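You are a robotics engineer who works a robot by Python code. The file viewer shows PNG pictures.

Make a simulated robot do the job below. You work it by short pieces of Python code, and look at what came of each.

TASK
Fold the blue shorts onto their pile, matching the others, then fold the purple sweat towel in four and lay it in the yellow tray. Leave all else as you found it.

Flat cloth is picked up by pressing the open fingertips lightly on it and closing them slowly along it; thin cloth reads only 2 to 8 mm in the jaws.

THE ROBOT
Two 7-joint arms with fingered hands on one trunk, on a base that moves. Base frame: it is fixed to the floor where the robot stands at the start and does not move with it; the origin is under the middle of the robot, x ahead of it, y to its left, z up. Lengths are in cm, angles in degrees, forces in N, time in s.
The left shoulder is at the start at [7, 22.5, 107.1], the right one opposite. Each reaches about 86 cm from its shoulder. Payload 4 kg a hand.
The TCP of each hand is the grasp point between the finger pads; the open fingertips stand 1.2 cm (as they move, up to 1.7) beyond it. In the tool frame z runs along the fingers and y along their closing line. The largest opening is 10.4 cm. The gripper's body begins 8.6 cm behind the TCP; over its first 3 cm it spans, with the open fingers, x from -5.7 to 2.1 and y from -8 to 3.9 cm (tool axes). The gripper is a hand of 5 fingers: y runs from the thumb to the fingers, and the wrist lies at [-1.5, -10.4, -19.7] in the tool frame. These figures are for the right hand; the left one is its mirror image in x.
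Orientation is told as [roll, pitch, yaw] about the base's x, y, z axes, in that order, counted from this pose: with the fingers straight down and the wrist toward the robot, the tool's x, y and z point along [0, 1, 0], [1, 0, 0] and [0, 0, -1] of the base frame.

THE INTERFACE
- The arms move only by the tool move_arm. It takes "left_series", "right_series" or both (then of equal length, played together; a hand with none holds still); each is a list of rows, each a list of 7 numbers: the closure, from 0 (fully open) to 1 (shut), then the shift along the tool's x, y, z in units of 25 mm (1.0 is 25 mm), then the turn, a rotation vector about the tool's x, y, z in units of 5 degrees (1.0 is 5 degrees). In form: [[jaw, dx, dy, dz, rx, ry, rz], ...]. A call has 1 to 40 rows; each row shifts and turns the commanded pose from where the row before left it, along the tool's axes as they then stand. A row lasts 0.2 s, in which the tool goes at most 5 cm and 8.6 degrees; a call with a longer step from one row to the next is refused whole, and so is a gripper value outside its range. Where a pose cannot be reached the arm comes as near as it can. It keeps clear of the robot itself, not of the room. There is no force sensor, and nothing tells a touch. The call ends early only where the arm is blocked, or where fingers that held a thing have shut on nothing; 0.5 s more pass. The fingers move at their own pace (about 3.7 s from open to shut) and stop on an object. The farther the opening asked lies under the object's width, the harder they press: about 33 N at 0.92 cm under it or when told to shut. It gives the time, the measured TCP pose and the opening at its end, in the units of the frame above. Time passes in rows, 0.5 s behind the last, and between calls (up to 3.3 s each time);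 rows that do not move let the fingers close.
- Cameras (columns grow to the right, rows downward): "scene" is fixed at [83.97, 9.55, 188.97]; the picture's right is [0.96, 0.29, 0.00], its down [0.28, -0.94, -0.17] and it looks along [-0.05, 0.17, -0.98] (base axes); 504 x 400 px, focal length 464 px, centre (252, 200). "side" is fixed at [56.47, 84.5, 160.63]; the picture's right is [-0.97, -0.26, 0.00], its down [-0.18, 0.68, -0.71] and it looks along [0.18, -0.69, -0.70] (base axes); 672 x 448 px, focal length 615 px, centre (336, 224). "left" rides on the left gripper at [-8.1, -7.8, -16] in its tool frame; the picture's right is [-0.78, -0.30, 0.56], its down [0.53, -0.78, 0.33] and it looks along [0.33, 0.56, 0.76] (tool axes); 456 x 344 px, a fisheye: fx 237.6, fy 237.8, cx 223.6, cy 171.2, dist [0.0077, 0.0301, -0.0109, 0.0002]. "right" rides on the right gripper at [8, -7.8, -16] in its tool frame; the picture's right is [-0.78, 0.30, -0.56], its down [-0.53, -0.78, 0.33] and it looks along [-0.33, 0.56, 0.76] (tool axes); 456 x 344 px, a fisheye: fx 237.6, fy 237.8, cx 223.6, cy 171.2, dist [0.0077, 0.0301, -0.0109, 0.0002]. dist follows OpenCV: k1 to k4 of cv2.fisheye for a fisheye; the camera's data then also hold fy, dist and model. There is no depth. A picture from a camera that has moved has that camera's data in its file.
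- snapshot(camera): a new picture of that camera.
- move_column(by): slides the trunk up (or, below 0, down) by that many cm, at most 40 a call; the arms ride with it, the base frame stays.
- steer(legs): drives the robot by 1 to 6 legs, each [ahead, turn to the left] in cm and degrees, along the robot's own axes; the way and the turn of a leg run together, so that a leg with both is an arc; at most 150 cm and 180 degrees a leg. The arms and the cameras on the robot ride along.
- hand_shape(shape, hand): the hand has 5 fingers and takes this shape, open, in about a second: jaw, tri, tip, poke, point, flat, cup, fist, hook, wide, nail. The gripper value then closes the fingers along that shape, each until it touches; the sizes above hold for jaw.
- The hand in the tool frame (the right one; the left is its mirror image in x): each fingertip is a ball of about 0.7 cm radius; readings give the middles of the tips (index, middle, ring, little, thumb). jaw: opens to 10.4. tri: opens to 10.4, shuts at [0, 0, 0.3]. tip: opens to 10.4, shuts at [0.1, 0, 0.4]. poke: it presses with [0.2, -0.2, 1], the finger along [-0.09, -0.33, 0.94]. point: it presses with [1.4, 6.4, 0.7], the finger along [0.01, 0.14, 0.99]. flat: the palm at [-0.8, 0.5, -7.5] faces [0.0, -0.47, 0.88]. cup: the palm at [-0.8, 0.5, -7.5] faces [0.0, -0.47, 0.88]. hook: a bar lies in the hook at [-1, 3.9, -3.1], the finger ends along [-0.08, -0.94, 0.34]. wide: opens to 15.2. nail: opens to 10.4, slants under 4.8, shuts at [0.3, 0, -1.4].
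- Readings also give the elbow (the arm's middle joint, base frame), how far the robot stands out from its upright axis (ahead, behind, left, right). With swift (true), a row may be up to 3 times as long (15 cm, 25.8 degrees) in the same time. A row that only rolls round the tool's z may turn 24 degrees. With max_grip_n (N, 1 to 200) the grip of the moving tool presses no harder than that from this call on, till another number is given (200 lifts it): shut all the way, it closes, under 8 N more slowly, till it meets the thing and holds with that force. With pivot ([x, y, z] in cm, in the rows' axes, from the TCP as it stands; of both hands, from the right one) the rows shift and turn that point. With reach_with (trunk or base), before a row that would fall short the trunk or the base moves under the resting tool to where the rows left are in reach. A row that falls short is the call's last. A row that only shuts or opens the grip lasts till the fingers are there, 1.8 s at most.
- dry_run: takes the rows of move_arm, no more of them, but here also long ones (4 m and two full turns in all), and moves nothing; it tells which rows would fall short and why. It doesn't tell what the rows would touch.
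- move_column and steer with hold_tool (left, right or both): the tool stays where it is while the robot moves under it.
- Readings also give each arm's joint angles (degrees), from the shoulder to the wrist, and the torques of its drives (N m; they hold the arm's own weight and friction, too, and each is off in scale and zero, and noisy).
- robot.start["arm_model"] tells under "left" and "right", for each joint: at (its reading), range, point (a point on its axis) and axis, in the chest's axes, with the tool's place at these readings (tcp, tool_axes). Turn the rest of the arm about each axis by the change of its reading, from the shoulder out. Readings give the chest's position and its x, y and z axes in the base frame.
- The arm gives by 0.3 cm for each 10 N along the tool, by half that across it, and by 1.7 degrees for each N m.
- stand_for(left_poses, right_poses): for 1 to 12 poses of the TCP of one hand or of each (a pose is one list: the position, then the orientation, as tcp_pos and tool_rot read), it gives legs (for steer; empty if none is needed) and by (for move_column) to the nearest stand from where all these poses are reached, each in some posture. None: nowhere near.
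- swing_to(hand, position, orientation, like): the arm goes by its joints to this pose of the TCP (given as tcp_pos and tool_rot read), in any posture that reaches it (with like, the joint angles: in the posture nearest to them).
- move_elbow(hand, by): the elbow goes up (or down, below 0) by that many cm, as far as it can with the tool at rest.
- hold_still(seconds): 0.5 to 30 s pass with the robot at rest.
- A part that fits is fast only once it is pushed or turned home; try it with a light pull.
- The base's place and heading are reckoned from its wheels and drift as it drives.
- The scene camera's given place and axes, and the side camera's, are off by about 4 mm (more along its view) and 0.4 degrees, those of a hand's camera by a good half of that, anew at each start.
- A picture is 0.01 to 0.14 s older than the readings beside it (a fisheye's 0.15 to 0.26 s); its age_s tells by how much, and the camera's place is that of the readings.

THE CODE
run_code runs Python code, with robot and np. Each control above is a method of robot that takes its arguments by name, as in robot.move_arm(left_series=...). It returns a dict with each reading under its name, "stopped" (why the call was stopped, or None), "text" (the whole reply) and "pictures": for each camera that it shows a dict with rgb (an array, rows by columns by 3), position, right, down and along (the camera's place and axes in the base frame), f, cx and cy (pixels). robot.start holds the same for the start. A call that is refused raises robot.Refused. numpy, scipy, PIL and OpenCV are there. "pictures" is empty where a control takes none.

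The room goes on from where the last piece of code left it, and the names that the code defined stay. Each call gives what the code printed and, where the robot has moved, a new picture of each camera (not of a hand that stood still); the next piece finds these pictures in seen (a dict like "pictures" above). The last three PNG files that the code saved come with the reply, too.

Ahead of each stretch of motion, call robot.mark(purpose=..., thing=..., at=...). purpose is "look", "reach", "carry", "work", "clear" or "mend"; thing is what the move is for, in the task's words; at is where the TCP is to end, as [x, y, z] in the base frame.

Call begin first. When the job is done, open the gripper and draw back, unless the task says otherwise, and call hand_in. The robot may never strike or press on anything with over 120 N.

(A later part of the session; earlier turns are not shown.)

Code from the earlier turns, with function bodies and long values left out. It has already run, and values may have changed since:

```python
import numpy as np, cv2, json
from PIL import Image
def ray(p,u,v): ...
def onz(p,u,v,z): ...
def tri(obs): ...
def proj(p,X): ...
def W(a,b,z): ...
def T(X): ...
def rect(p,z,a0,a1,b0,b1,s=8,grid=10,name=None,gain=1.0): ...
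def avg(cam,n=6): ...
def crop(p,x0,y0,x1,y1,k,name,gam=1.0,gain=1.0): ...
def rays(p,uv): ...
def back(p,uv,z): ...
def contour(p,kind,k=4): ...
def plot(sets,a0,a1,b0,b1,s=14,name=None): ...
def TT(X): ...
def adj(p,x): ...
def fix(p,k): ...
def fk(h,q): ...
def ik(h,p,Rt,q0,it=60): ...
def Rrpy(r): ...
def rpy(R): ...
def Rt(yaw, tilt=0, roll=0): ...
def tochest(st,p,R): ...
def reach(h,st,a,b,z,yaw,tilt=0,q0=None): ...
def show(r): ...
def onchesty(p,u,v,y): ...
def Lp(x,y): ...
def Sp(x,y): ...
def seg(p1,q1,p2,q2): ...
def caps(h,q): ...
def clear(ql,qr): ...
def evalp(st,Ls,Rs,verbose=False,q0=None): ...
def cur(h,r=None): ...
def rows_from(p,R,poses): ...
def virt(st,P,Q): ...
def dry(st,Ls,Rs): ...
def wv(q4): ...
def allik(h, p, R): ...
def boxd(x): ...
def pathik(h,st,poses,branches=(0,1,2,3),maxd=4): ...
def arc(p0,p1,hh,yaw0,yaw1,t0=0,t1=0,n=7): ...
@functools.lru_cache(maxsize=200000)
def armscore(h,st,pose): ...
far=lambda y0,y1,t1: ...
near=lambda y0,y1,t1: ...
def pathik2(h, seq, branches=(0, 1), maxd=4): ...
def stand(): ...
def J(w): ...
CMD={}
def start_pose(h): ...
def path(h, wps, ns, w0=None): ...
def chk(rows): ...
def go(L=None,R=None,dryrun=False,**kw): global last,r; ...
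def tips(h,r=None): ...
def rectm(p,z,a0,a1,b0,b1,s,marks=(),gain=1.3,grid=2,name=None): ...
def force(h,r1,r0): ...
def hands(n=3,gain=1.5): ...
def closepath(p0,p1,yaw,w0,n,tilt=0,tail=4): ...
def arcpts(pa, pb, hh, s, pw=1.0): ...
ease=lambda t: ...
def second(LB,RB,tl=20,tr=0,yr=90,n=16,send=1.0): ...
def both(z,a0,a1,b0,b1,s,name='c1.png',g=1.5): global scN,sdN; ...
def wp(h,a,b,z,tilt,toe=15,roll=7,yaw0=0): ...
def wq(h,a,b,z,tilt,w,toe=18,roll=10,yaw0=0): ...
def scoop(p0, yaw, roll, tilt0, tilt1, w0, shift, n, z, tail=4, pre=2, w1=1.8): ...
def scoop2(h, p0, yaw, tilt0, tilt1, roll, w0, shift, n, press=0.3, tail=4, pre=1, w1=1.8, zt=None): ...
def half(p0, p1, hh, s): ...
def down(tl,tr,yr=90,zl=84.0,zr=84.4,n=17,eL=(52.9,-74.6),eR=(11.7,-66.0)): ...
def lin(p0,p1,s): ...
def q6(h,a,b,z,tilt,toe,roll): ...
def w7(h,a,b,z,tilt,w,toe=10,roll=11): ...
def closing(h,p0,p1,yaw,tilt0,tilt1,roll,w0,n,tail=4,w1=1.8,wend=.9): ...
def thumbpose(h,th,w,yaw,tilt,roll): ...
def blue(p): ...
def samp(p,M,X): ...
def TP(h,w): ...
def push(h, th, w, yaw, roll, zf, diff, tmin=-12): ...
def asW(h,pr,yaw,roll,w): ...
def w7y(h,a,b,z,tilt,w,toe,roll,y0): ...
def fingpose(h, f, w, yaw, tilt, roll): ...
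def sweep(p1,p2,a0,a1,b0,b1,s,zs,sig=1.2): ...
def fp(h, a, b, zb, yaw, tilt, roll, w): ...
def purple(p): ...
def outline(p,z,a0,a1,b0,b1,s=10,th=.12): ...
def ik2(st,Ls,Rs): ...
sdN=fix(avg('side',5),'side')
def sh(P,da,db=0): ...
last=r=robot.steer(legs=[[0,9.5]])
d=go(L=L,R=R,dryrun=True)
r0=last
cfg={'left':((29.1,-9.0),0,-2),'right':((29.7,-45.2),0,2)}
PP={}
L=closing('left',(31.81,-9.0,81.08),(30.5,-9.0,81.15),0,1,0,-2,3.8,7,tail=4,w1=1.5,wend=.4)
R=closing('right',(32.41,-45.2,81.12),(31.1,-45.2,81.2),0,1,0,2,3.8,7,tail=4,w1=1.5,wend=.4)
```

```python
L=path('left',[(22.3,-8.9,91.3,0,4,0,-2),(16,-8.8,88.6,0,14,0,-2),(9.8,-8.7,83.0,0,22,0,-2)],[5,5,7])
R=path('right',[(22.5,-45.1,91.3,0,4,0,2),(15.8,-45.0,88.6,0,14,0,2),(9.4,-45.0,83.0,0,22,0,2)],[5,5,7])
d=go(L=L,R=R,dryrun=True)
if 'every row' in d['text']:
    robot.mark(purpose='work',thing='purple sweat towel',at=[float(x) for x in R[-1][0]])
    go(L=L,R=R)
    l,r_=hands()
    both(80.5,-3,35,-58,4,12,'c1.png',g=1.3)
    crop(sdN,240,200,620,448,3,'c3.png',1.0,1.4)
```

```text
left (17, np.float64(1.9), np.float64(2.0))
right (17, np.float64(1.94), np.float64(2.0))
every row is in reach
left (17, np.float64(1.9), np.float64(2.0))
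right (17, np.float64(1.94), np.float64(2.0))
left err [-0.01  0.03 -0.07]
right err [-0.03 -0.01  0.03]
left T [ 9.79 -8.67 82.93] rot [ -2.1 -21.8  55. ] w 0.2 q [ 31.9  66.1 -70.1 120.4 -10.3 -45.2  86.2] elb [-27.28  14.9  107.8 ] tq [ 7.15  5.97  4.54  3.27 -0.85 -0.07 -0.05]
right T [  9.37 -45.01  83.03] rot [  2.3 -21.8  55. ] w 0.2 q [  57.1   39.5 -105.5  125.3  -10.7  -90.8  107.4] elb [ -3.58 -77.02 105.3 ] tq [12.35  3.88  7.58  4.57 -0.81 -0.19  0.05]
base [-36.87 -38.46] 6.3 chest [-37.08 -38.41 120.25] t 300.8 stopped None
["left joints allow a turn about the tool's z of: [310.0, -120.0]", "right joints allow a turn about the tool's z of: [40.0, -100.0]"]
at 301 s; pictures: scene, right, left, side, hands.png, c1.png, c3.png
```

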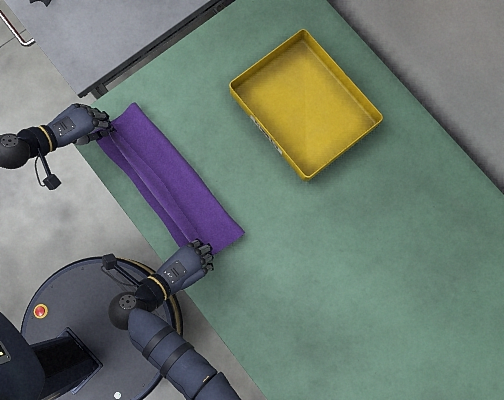

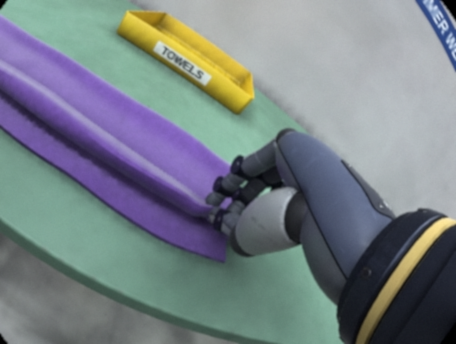

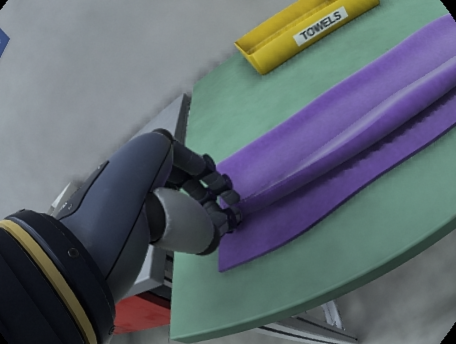

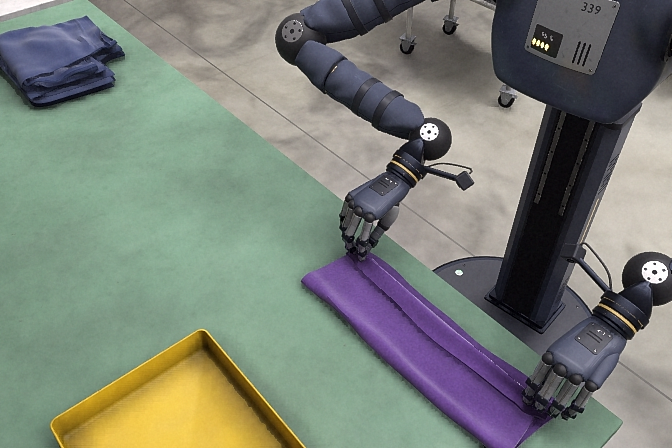

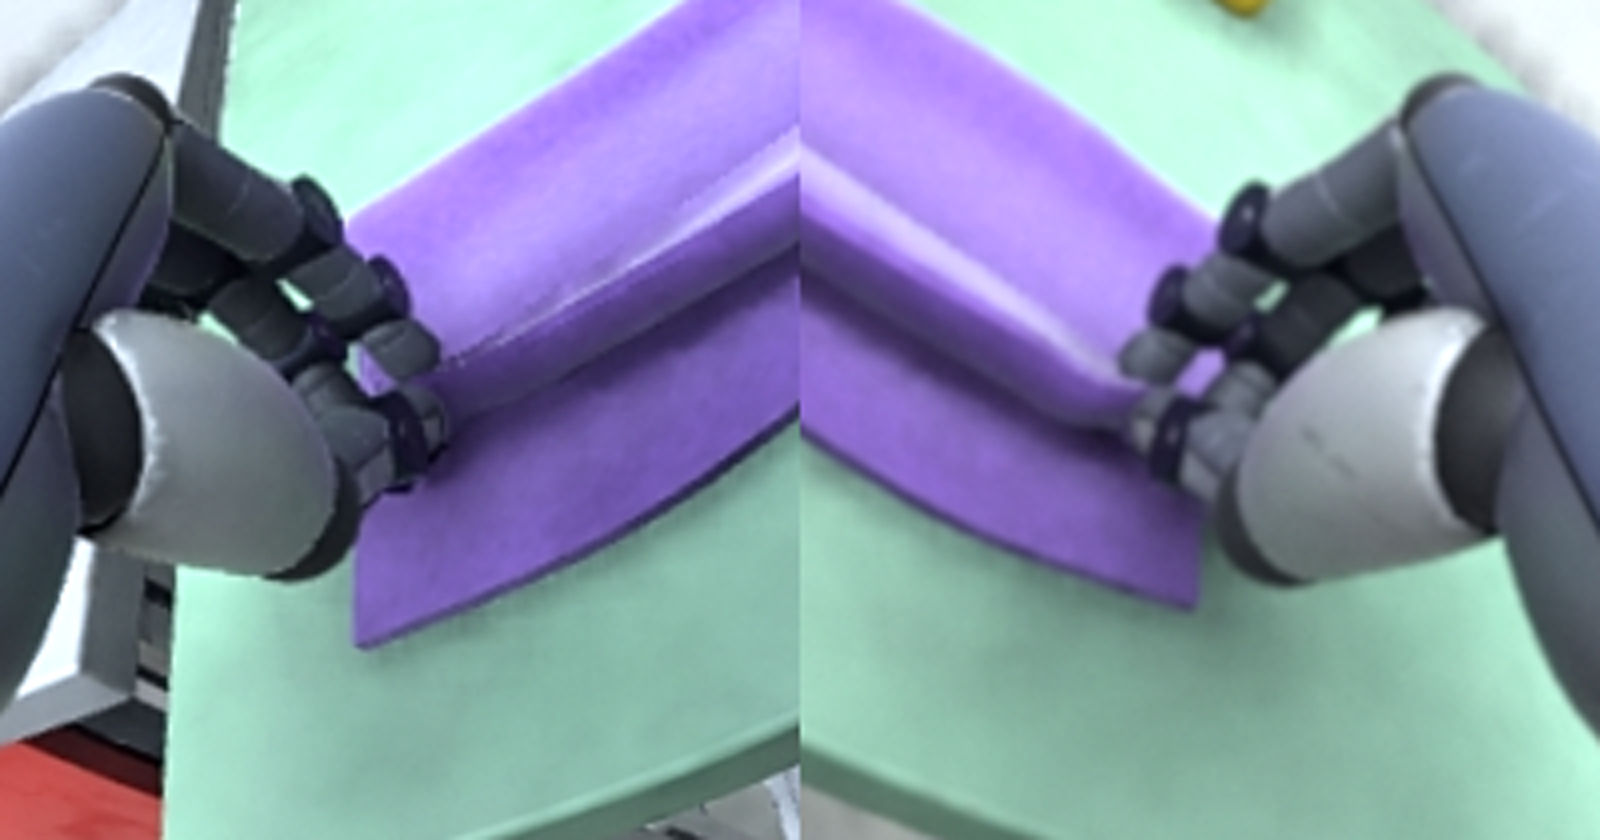

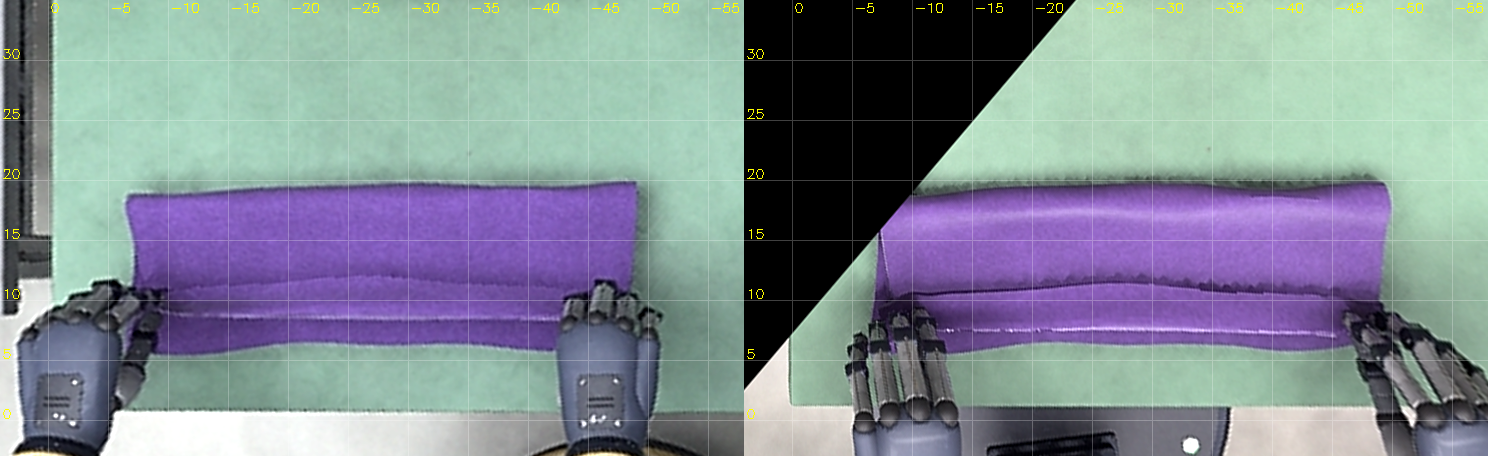

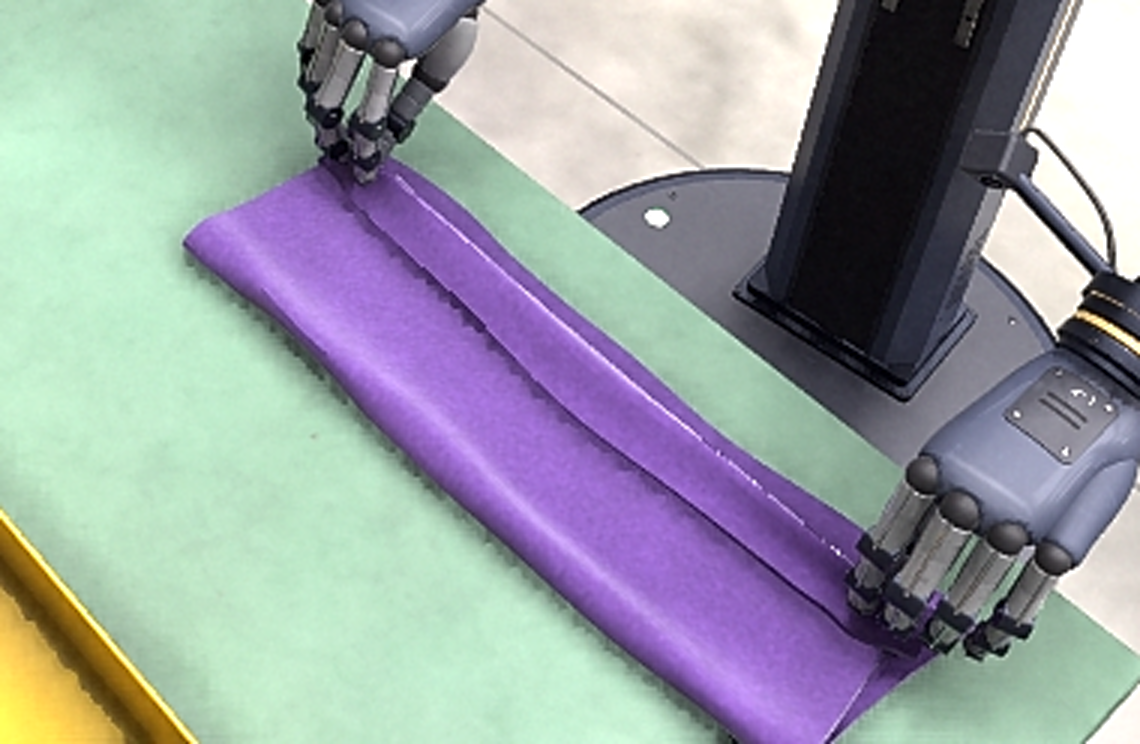

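```python
L=path('left',[(14,-8.8,86.2,0,20,0,-2),(18.3,-8.9,88.2,0,18,0,-2),(12.6,-8.9,83.5,0,26,0,-2)],[4,4,7])
R=path('right',[(13.4,-44.8,86.2,0,20,0,2),(17.4,-44.7,88.2,0,18,0,2),(11.4,-44.6,83.5,0,26,0,2)],[4,4,7])
d=go(L=L,R=R,dryrun=True)
if 'every row' in d['text']:
    robot.mark(purpose='mend',thing='purple sweat towel',at=[float(x) for x in R[-1][0]])
    go(L=L,R=R)
    l,r_=hands()
    both(80.9,-3,35,-58,4,12,'c1.png',g=1.3)
    crop(sdN,240,200,620,448,3,'c3.png',1.0,1.4)
```

```text
left (15, np.float64(2.22), np.float64(1.14))
right (15, np.float64(2.25), np.float64(1.14))
every row is in reach
left (15, np.float64(2.22), np.float64(1.14))
right (15, np.float64(2.25), np.float64(1.14))
left err [0.02 0.   0.05]
right err [-0.04 -0.04  0.01]
left T [12.62 -8.9  83.55] rot [ -1.7 -25.8  55.1] w 0.2 q [ 31.8  62.8 -68.2 116.8 -14.2 -44.3  87.1] elb [-26.2   14.05 106.4 ] tq [ 7.75  5.57  4.27  3.19 -0.83  0.04 -0.06]
right T [ 11.36 -44.64  83.51] rot [  2.3 -25.9  54.9] w 0.2 q [  57.4   38.5 -105.6  122.6  -14.1  -90.3  107.9] elb [ -3.34 -76.49 105.3 ] tq [13.74  3.48  8.64  4.42 -0.76 -0.04 -0.06]
base [-36.87 -38.46] 6.3 chest [-37.05 -38.42 120.26] t 304.4 stopped None
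["left joints allow a turn about the tool's z of: [310.0, -130.0]", "right joints allow a turn about the tool's z of: [40.0, -100.0]"]
at 304 s; pictures: scene, right, left, side, hands.png, c1.png, c3.png
```

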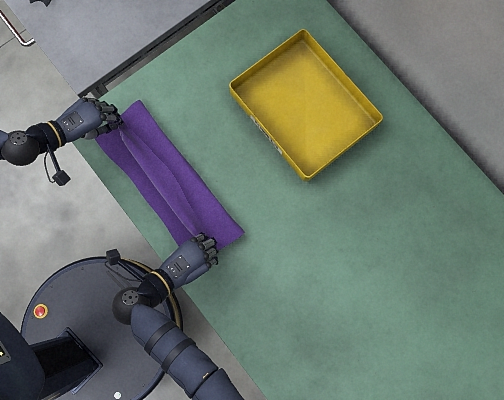

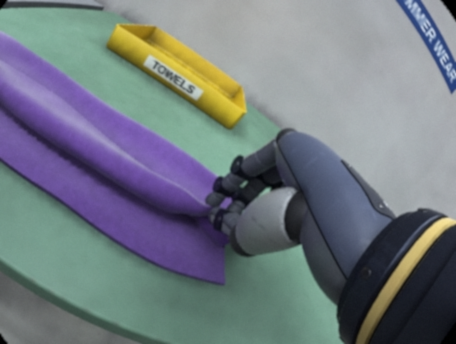

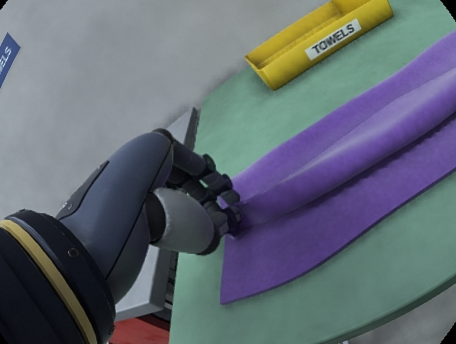

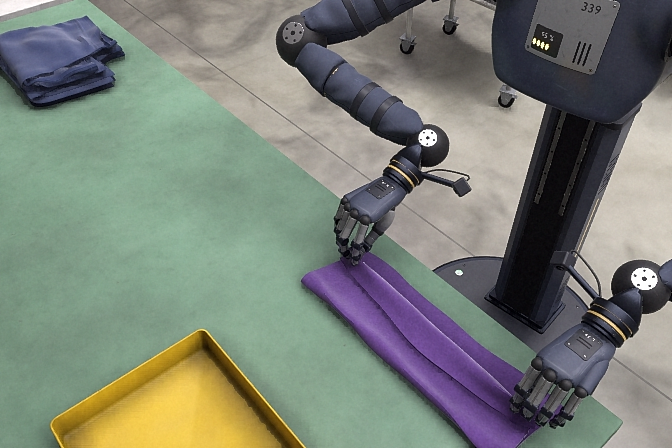

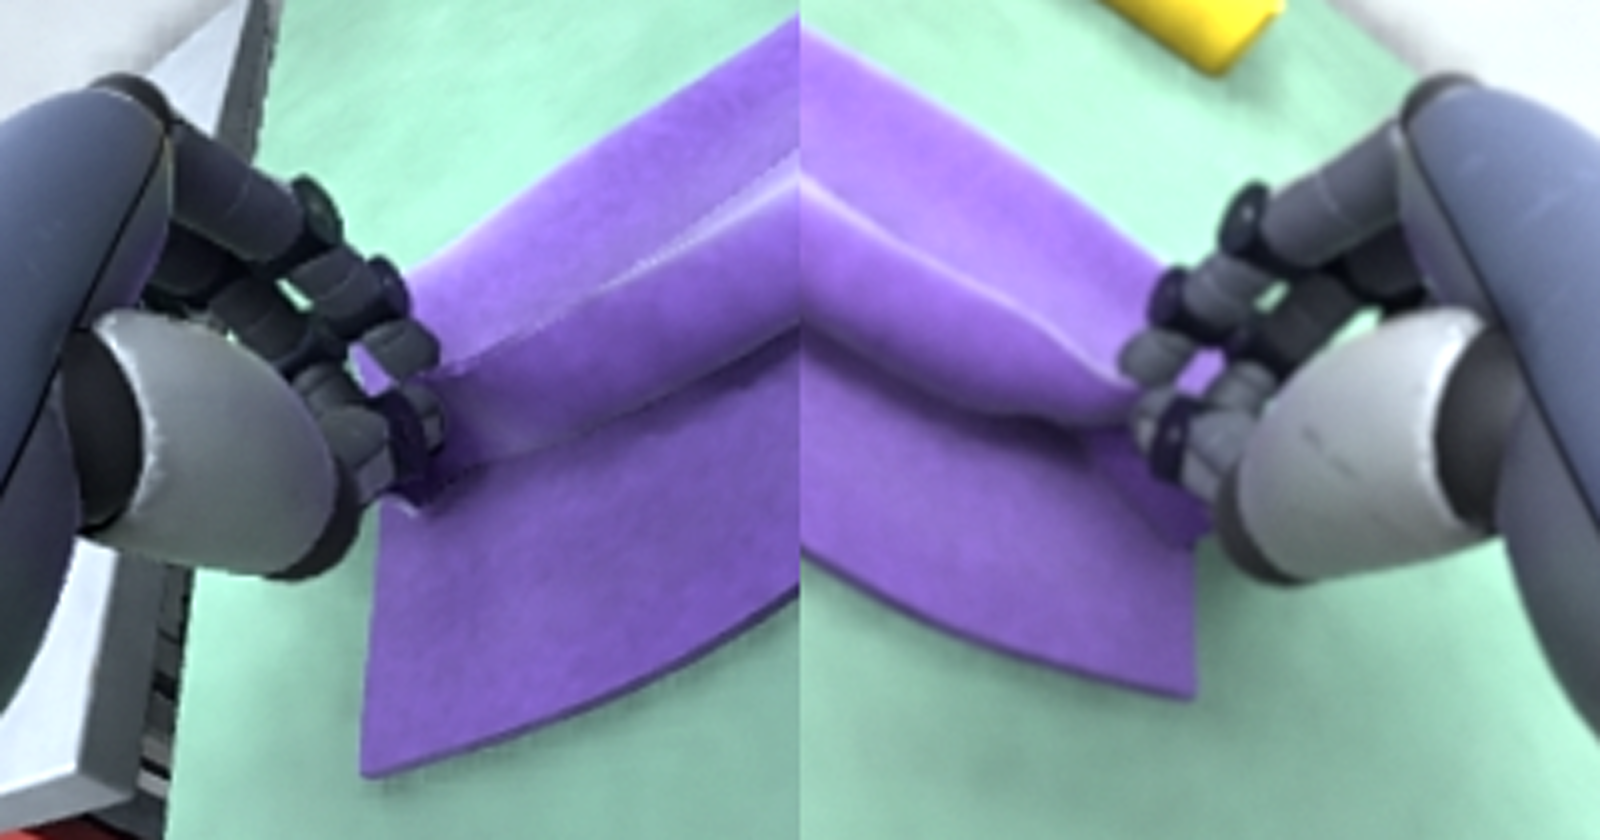

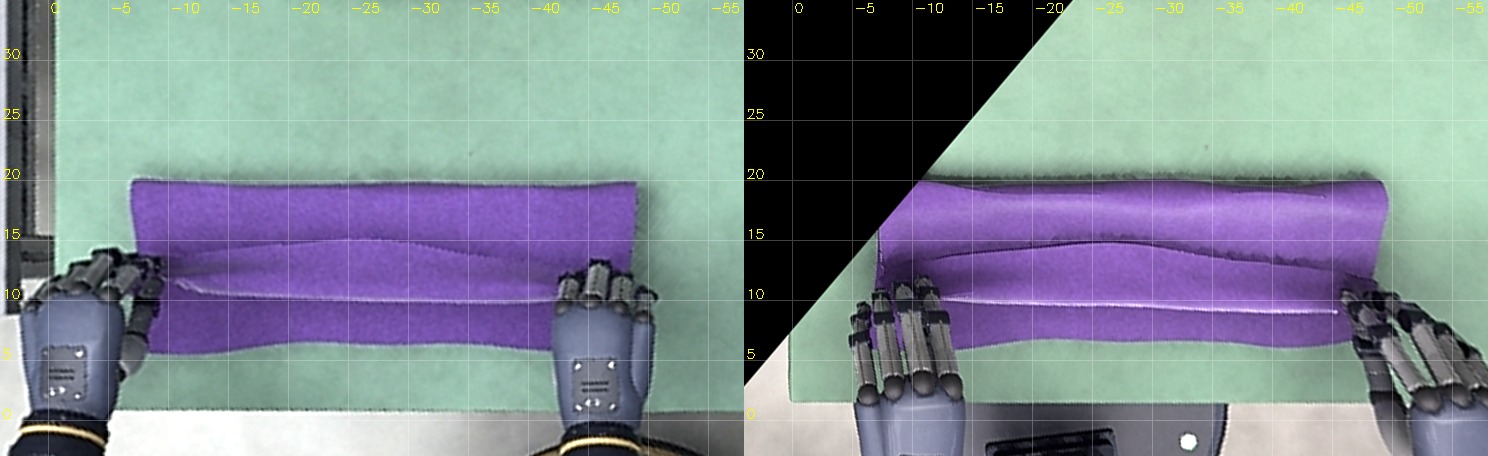

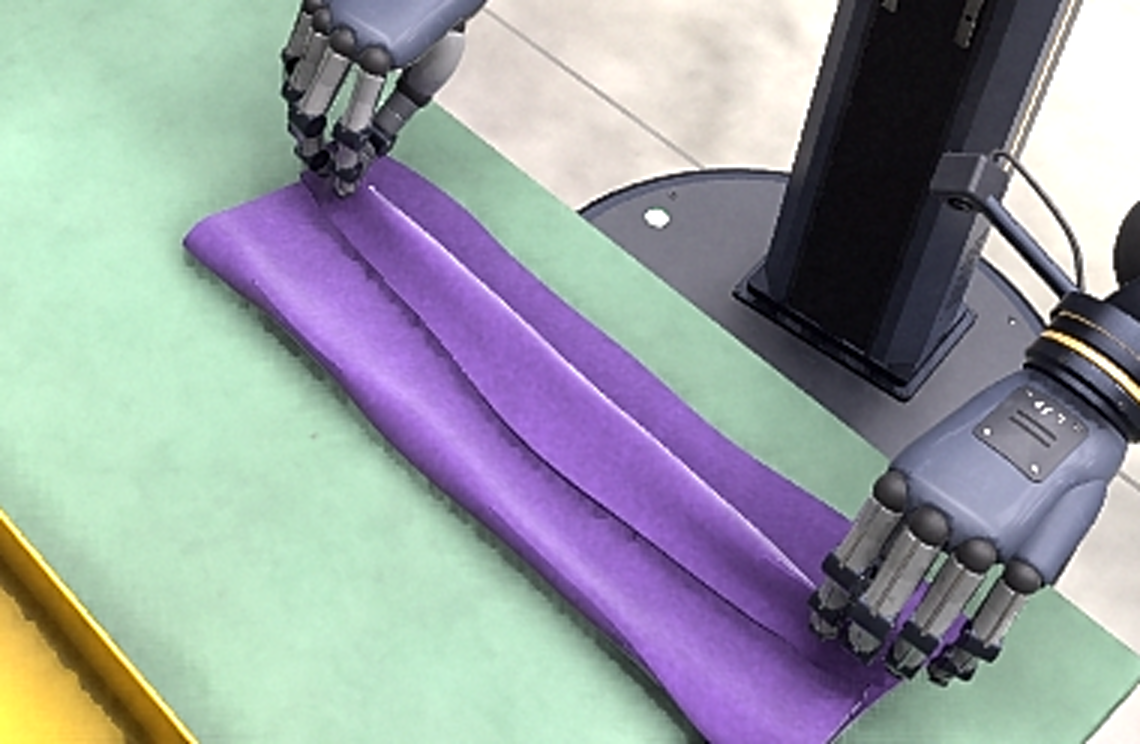

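```python
L=path('left',[(10.9,-8.6,84.2,0,24,.2,-2),(9.0,-8.6,83.6,0,15,2.4,-2),(3.8,-8.6,82.9,0,3,4.6,-2),(2.5,-8.0,84.2,-4,0,4.6,-2),(7,-6,91,-25,0,4.6,0)],[3,5,6,2,5])
R=path('right',[(9.7,-45.1,84.2,0,24,.2,2),(8.0,-45.1,83.6,0,15,2.4,2),(3.0,-45.1,82.9,0,3,4.6,2),(2.0,-45.1,84.2,4,0,4.6,2),(5,-42,91,25,0,4.6,0)],[3,5,6,2,5])
L=[(p,q,1.0 if i<3 else j) for i,(p,q,j) in enumerate(L)];R=[(p,q,1.0 if i<3 else j) for i,(p,q,j) in enumerate(R)]
d=go(L=L,R=R,dryrun=True)
if 'every row' in d['text']:
    robot.mark(purpose='clear',thing='purple sweat towel',at=[float(x) for x in R[-1][0]])
    go(L=L,R=R)
    both(80.7,-3,35,-58,4,12,'c1.png',g=1.3)
    crop(sdN,240,200,620,448,3,'c3.png',1.0,1.4)
```

```text
left (21, np.float64(2.51), np.float64(4.22))
right (21, np.float64(2.36), np.float64(4.22))
every row is in reach
left (21, np.float64(2.51), np.float64(4.22))
right (21, np.float64(2.36), np.float64(4.22))
left err [ 0.02 -0.04  0.  ]
right err [ 0.09 -0.07 -0.05]
left T [ 7.02 -6.04 91.  ] rot [ 0.2  0.  30.1] w 4.44 q [ 57.5  75.6 -71.8 120.   65.9 -46.5  17.5] elb [-27.26  16.97 115.4 ] tq [ 7.53  4.77  5.45  1.68 -0.24  0.57 -0.02]
right T [  5.09 -42.07  90.95] rot [ 0.2  0.1 80.2] w 4.47 q [ 74.   44.  -95.  134.4  34.5 -76.9  78.1] elb [ -1.39 -78.78 113.1 ] tq [13.43  0.47  8.84  2.72 -0.61  0.22  0.04]
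base [-36.87 -38.46] 6.3 chest [-37.1  -38.42 120.23] t 309.8 stopped None
["left joints allow a turn about the tool's z of: [190.0, -140.0]", "right joints allow a turn about the tool's z of: [90.0, -240.0]"]
at 310 s; pictures: scene, right, left, side, c1.png, c3.png
```

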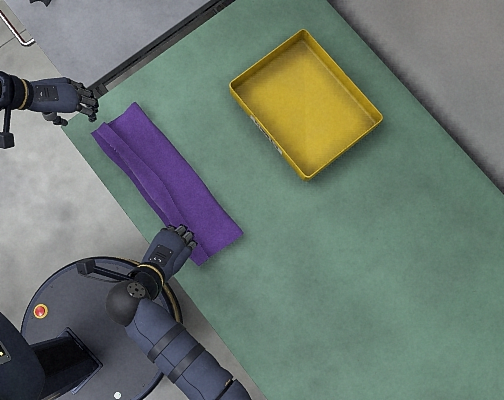

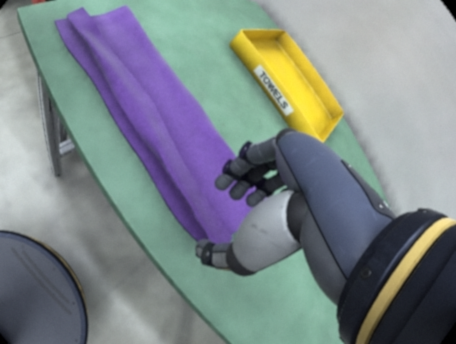

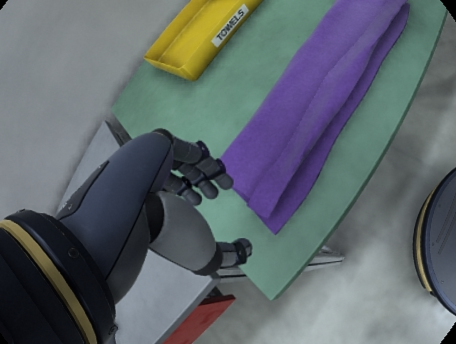

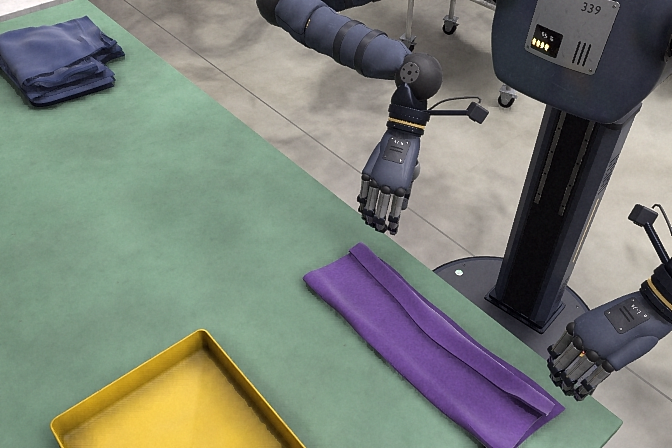

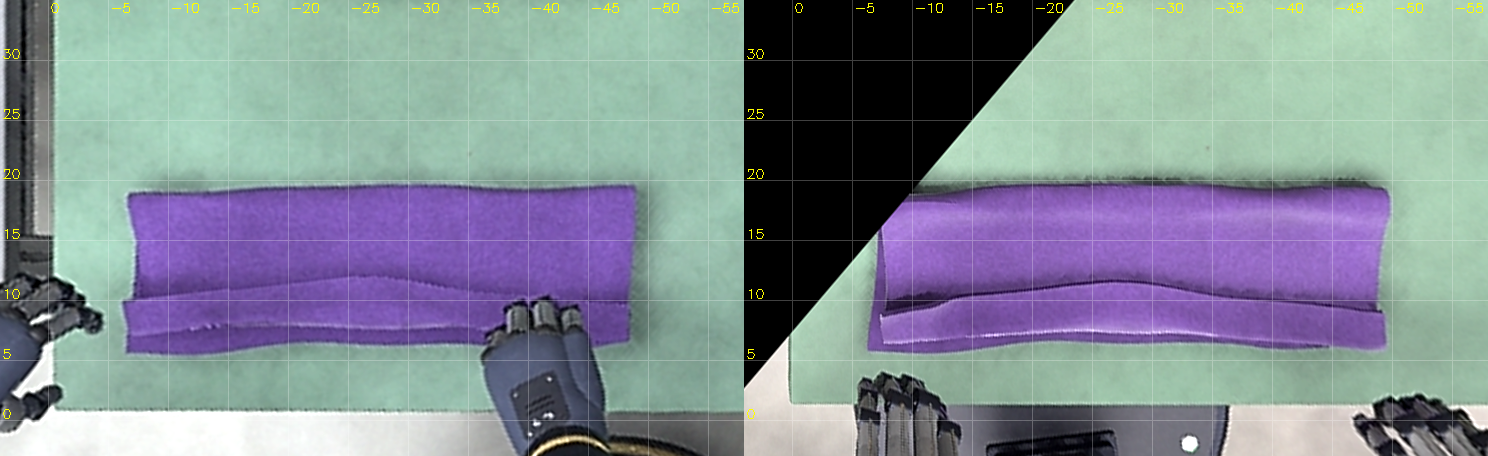

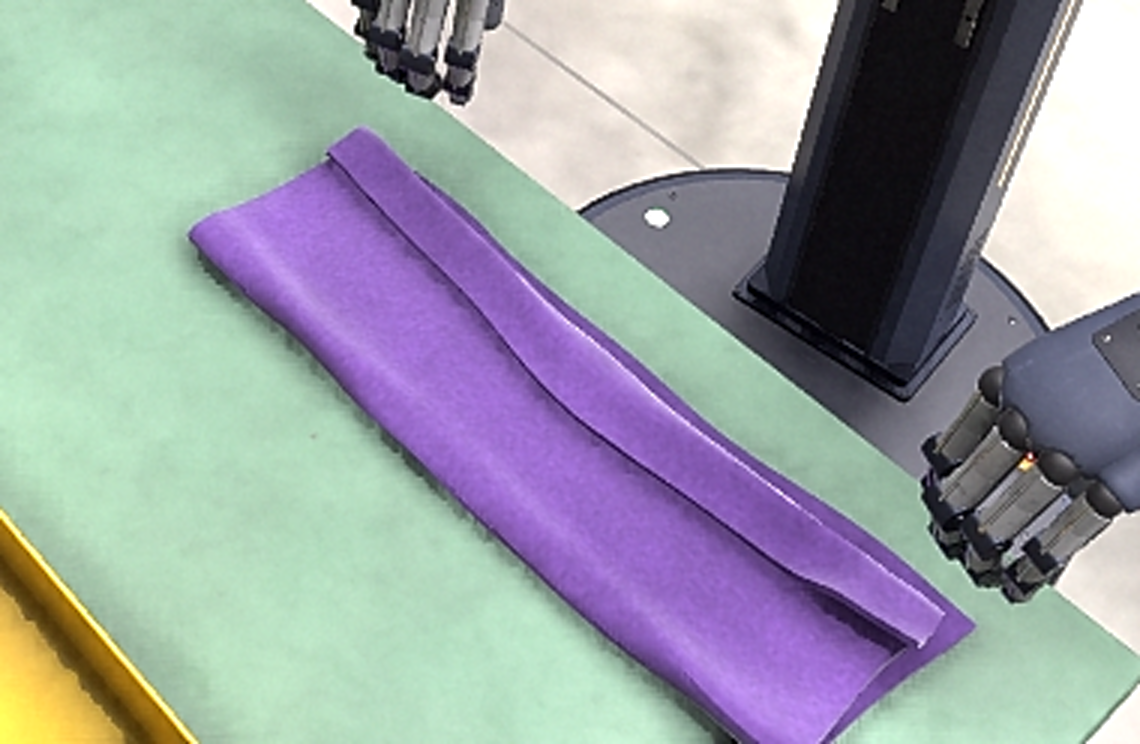

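```python
PP={}
for h,b,a0,yaw,roll in(('left',-17,14.6,-8,-5),('right',-37,14.2,8,5)):
    wps=[fp(h,a0+.8,b,85,yaw,-16,roll,4.5),fp(h,a0,b,80.85,yaw,-16,roll,4.5),fp(h,9,b,80.8,yaw,-16,roll,4.5),fp(h,5.3,b,81.0,yaw,-16,roll,4.5),fp(h,4.3,b,83.5,yaw,-16,roll,4.5),fp(h,7,b+(2 if h=='left' else 0),89,yaw,-10,roll,4.5)]
    PP[h]=[(p,q,J(4.5)) for p,q,j in path(h,wps,[8,4,6,4,2,3])]
L,R=PP['left'],PP['right']
d=go(L=L,R=R,dryrun=True)
if 'every row' in d['text']:
    robot.mark(purpose='mend',thing='purple sweat towel',at=[float(x) for x in R[21][0]])
    go(L=L,R=R)
    both(80.7,-3,35,-58,4,12,'c1.png',g=1.3)
    crop(sdN,240,200,620,448,3,'c3.png',1.0,1.4)
    l=avg('left',3);r_=avg('right',3)
    i1=rect(l,80.6,-3,30,-54,0,13,grid=5,gain=1.7);i2=rect(r_,80.6,-3,30,-54,0,13,grid=5,gain=1.5)
    Image.fromarray(np.hstack([i1,i2])).save('c2.png')
```

```text
left (27, np.float64(2.66), np.float64(3.04))
right (27, np.float64(2.39), np.float64(3.04))
every row is in reach
left (27, np.float64(2.66), np.float64(3.04))
right (27, np.float64(2.39), np.float64(3.04))
left err [-0.02  0.02  0.  ]
right err [ 0.04 -0.02 -0.02]
left T [  3.93 -15.62  90.72] rot [-5.1 10.1 47.1] w 4.51 q [ 59.2  60.8 -72.4 128.3  53.7 -71.4  55.7] elb [-20.02  14.09 111.6 ] tq [ 8.73  3.23  4.9   1.78 -0.44  0.25 -0.05]
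right T [  3.99 -36.38  90.7 ] rot [ 5.1 10.3 63.1] w 4.51 q [ 73.2  29.4 -90.3 125.1  46.1 -88.9  95.9] elb [  2.19 -71.31 111.6 ] tq [15.4  -0.26  9.34  2.38 -0.37  0.09  0.01]
base [-36.87 -38.46] 6.3 chest [-37.08 -38.39 120.19] t 315.6 stopped None
["left joints allow a turn about the tool's z of: [220.0, -110.0]", "right joints allow a turn about the tool's z of: [80.0, -250.0]"]
at 317 s; pictures: scene, right, left, side, c1.png, c3.png, c2.png
```

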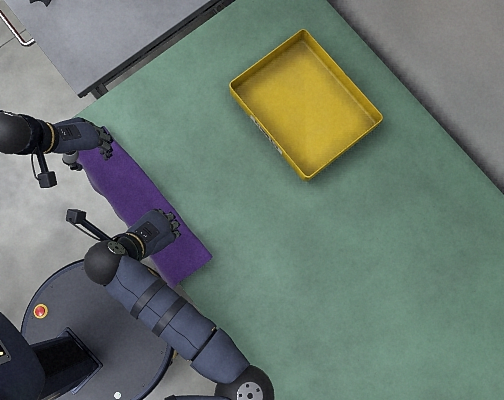

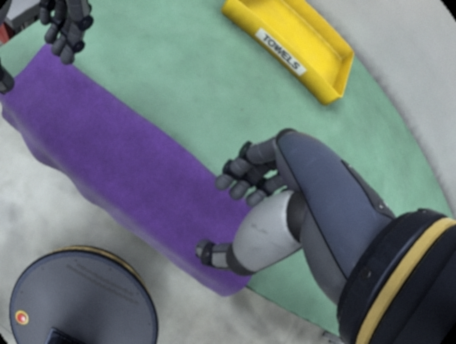

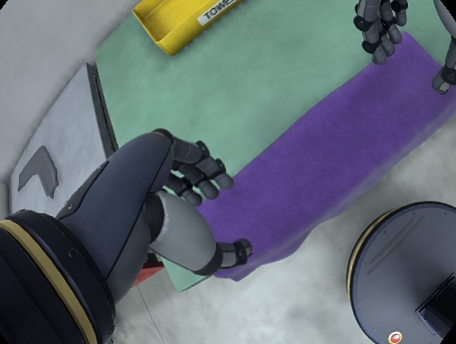

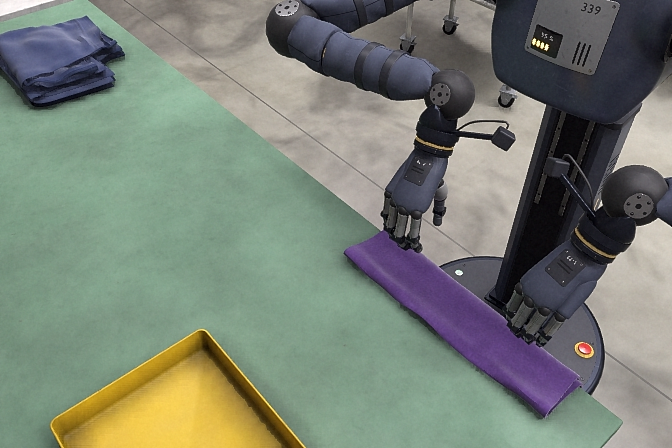

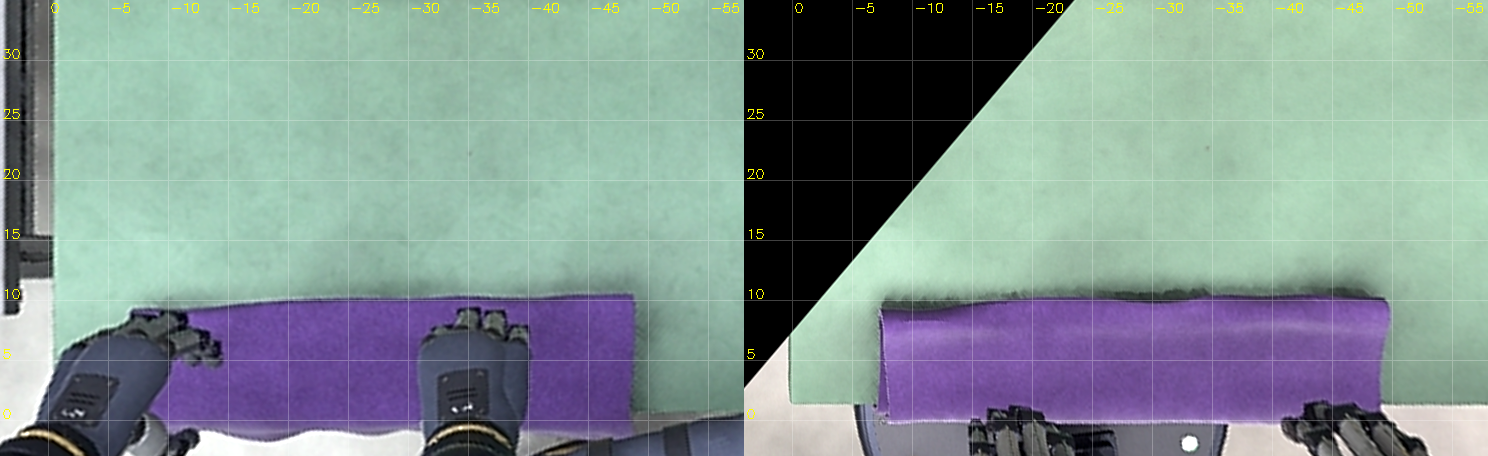

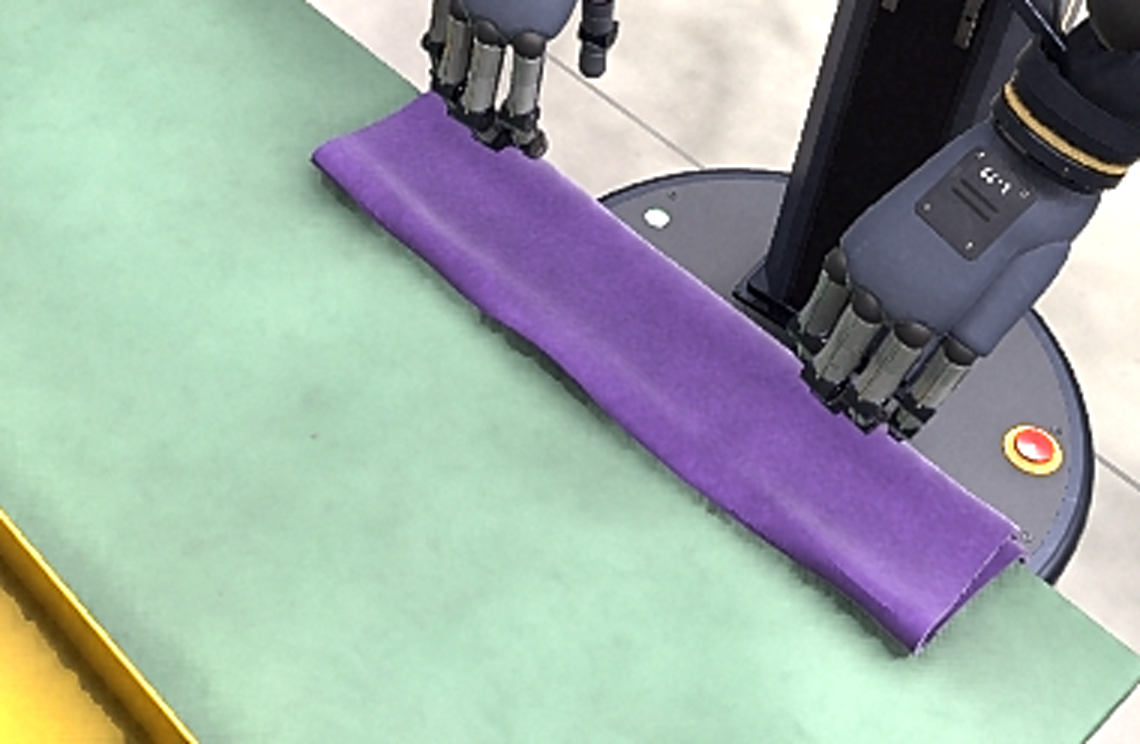

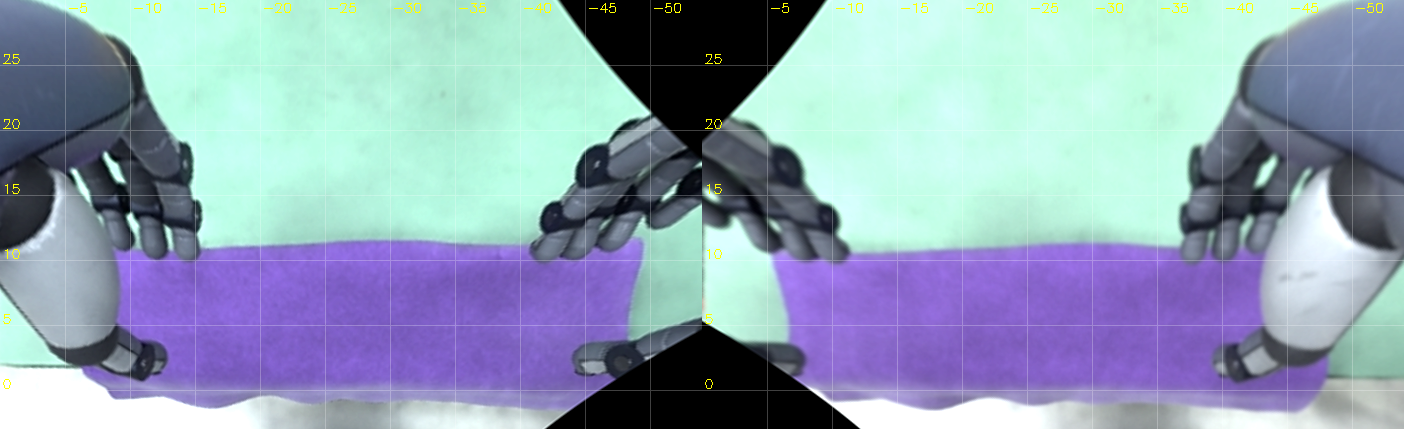

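```python
PP={}
for h,b,yaw,roll in(('left',-15.5,-8,-5),('right',-38.5,8,5)):
    da=.5 if h=='left' else 0
    wps=[fp(h,6.0,b,82.5,yaw,-14,roll,4.5),fp(h,6.0,b,80.35,yaw,-14,roll,4.5),fp(h,15.7+da,b,80.35,yaw,-14,roll,4.5),fp(h,15.8+da,b,82,yaw,-14,roll,4.5),fp(h,15,b+(4 if h=='left' else 3),89.5,yaw*2,-8,roll,4.5)]
    PP[h]=[(p,q,J(4.5)) for p,q,j in path(h,wps,[4,4,14,2,4])]
L,R=PP['left'],PP['right']
d=go(L=L,R=R,dryrun=True)
if 'every row' in d['text']:
    robot.mark(purpose='mend',thing='purple sweat towel',at=[float(x) for x in R[21][0]])
    go(L=L,R=R)
    both(80.7,-3,35,-58,4,12,'c1.png',g=1.3)
    crop(sdN,240,200,620,448,3,'c3.png',1.0,1.4)
    l=avg('left',3);r_=avg('right',3)
    i1=rect(l,80.6,-3,30,-54,0,13,grid=5,gain=1.7);i2=rect(r_,80.6,-3,30,-54,0,13,grid=5,gain=1.5)
    Image.fromarray(np.hstack([i1,i2])).save('c2.png')
```

```text
left (28, np.float64(2.94), np.float64(2.5))
right (28, np.float64(2.53), np.float64(2.5))
every row is in reach
left (28, np.float64(2.94), np.float64(2.5))
right (28, np.float64(2.53), np.float64(2.5))
left err [-0.05  0.01  0.04]
right err [-0.02  0.01  0.  ]
left T [ 11.81 -11.69  91.16] rot [-4.8  7.9 39.1] w 4.58 q [ 63.   58.2 -71.5 110.5  64.5 -62.9  32.2] elb [-18.35  13.43 112.2 ] tq [10.41  2.6   5.77  1.49 -0.16  0.36 -0.08]
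right T [ 11.84 -35.29  91.12] rot [ 4.8  8.  71.1] w 4.53 q [ 76.5  29.5 -90.  111.5  49.5 -76.2  78.2] elb [  2.6  -71.38 113.4 ] tq [17.87  0.39 10.45  1.81 -0.35  0.2  -0.02]
base [-36.87 -38.46] 6.3 chest [-37.13 -38.39 120.28] t 322.8 stopped None
["left joints allow a turn about the tool's z of: [180.0, -150.0]", "right joints allow a turn about the tool's z of: [120.0, -210.0]"]
at 323 s; pictures: scene, right, left, side, c1.png, c3.png, c2.png
```

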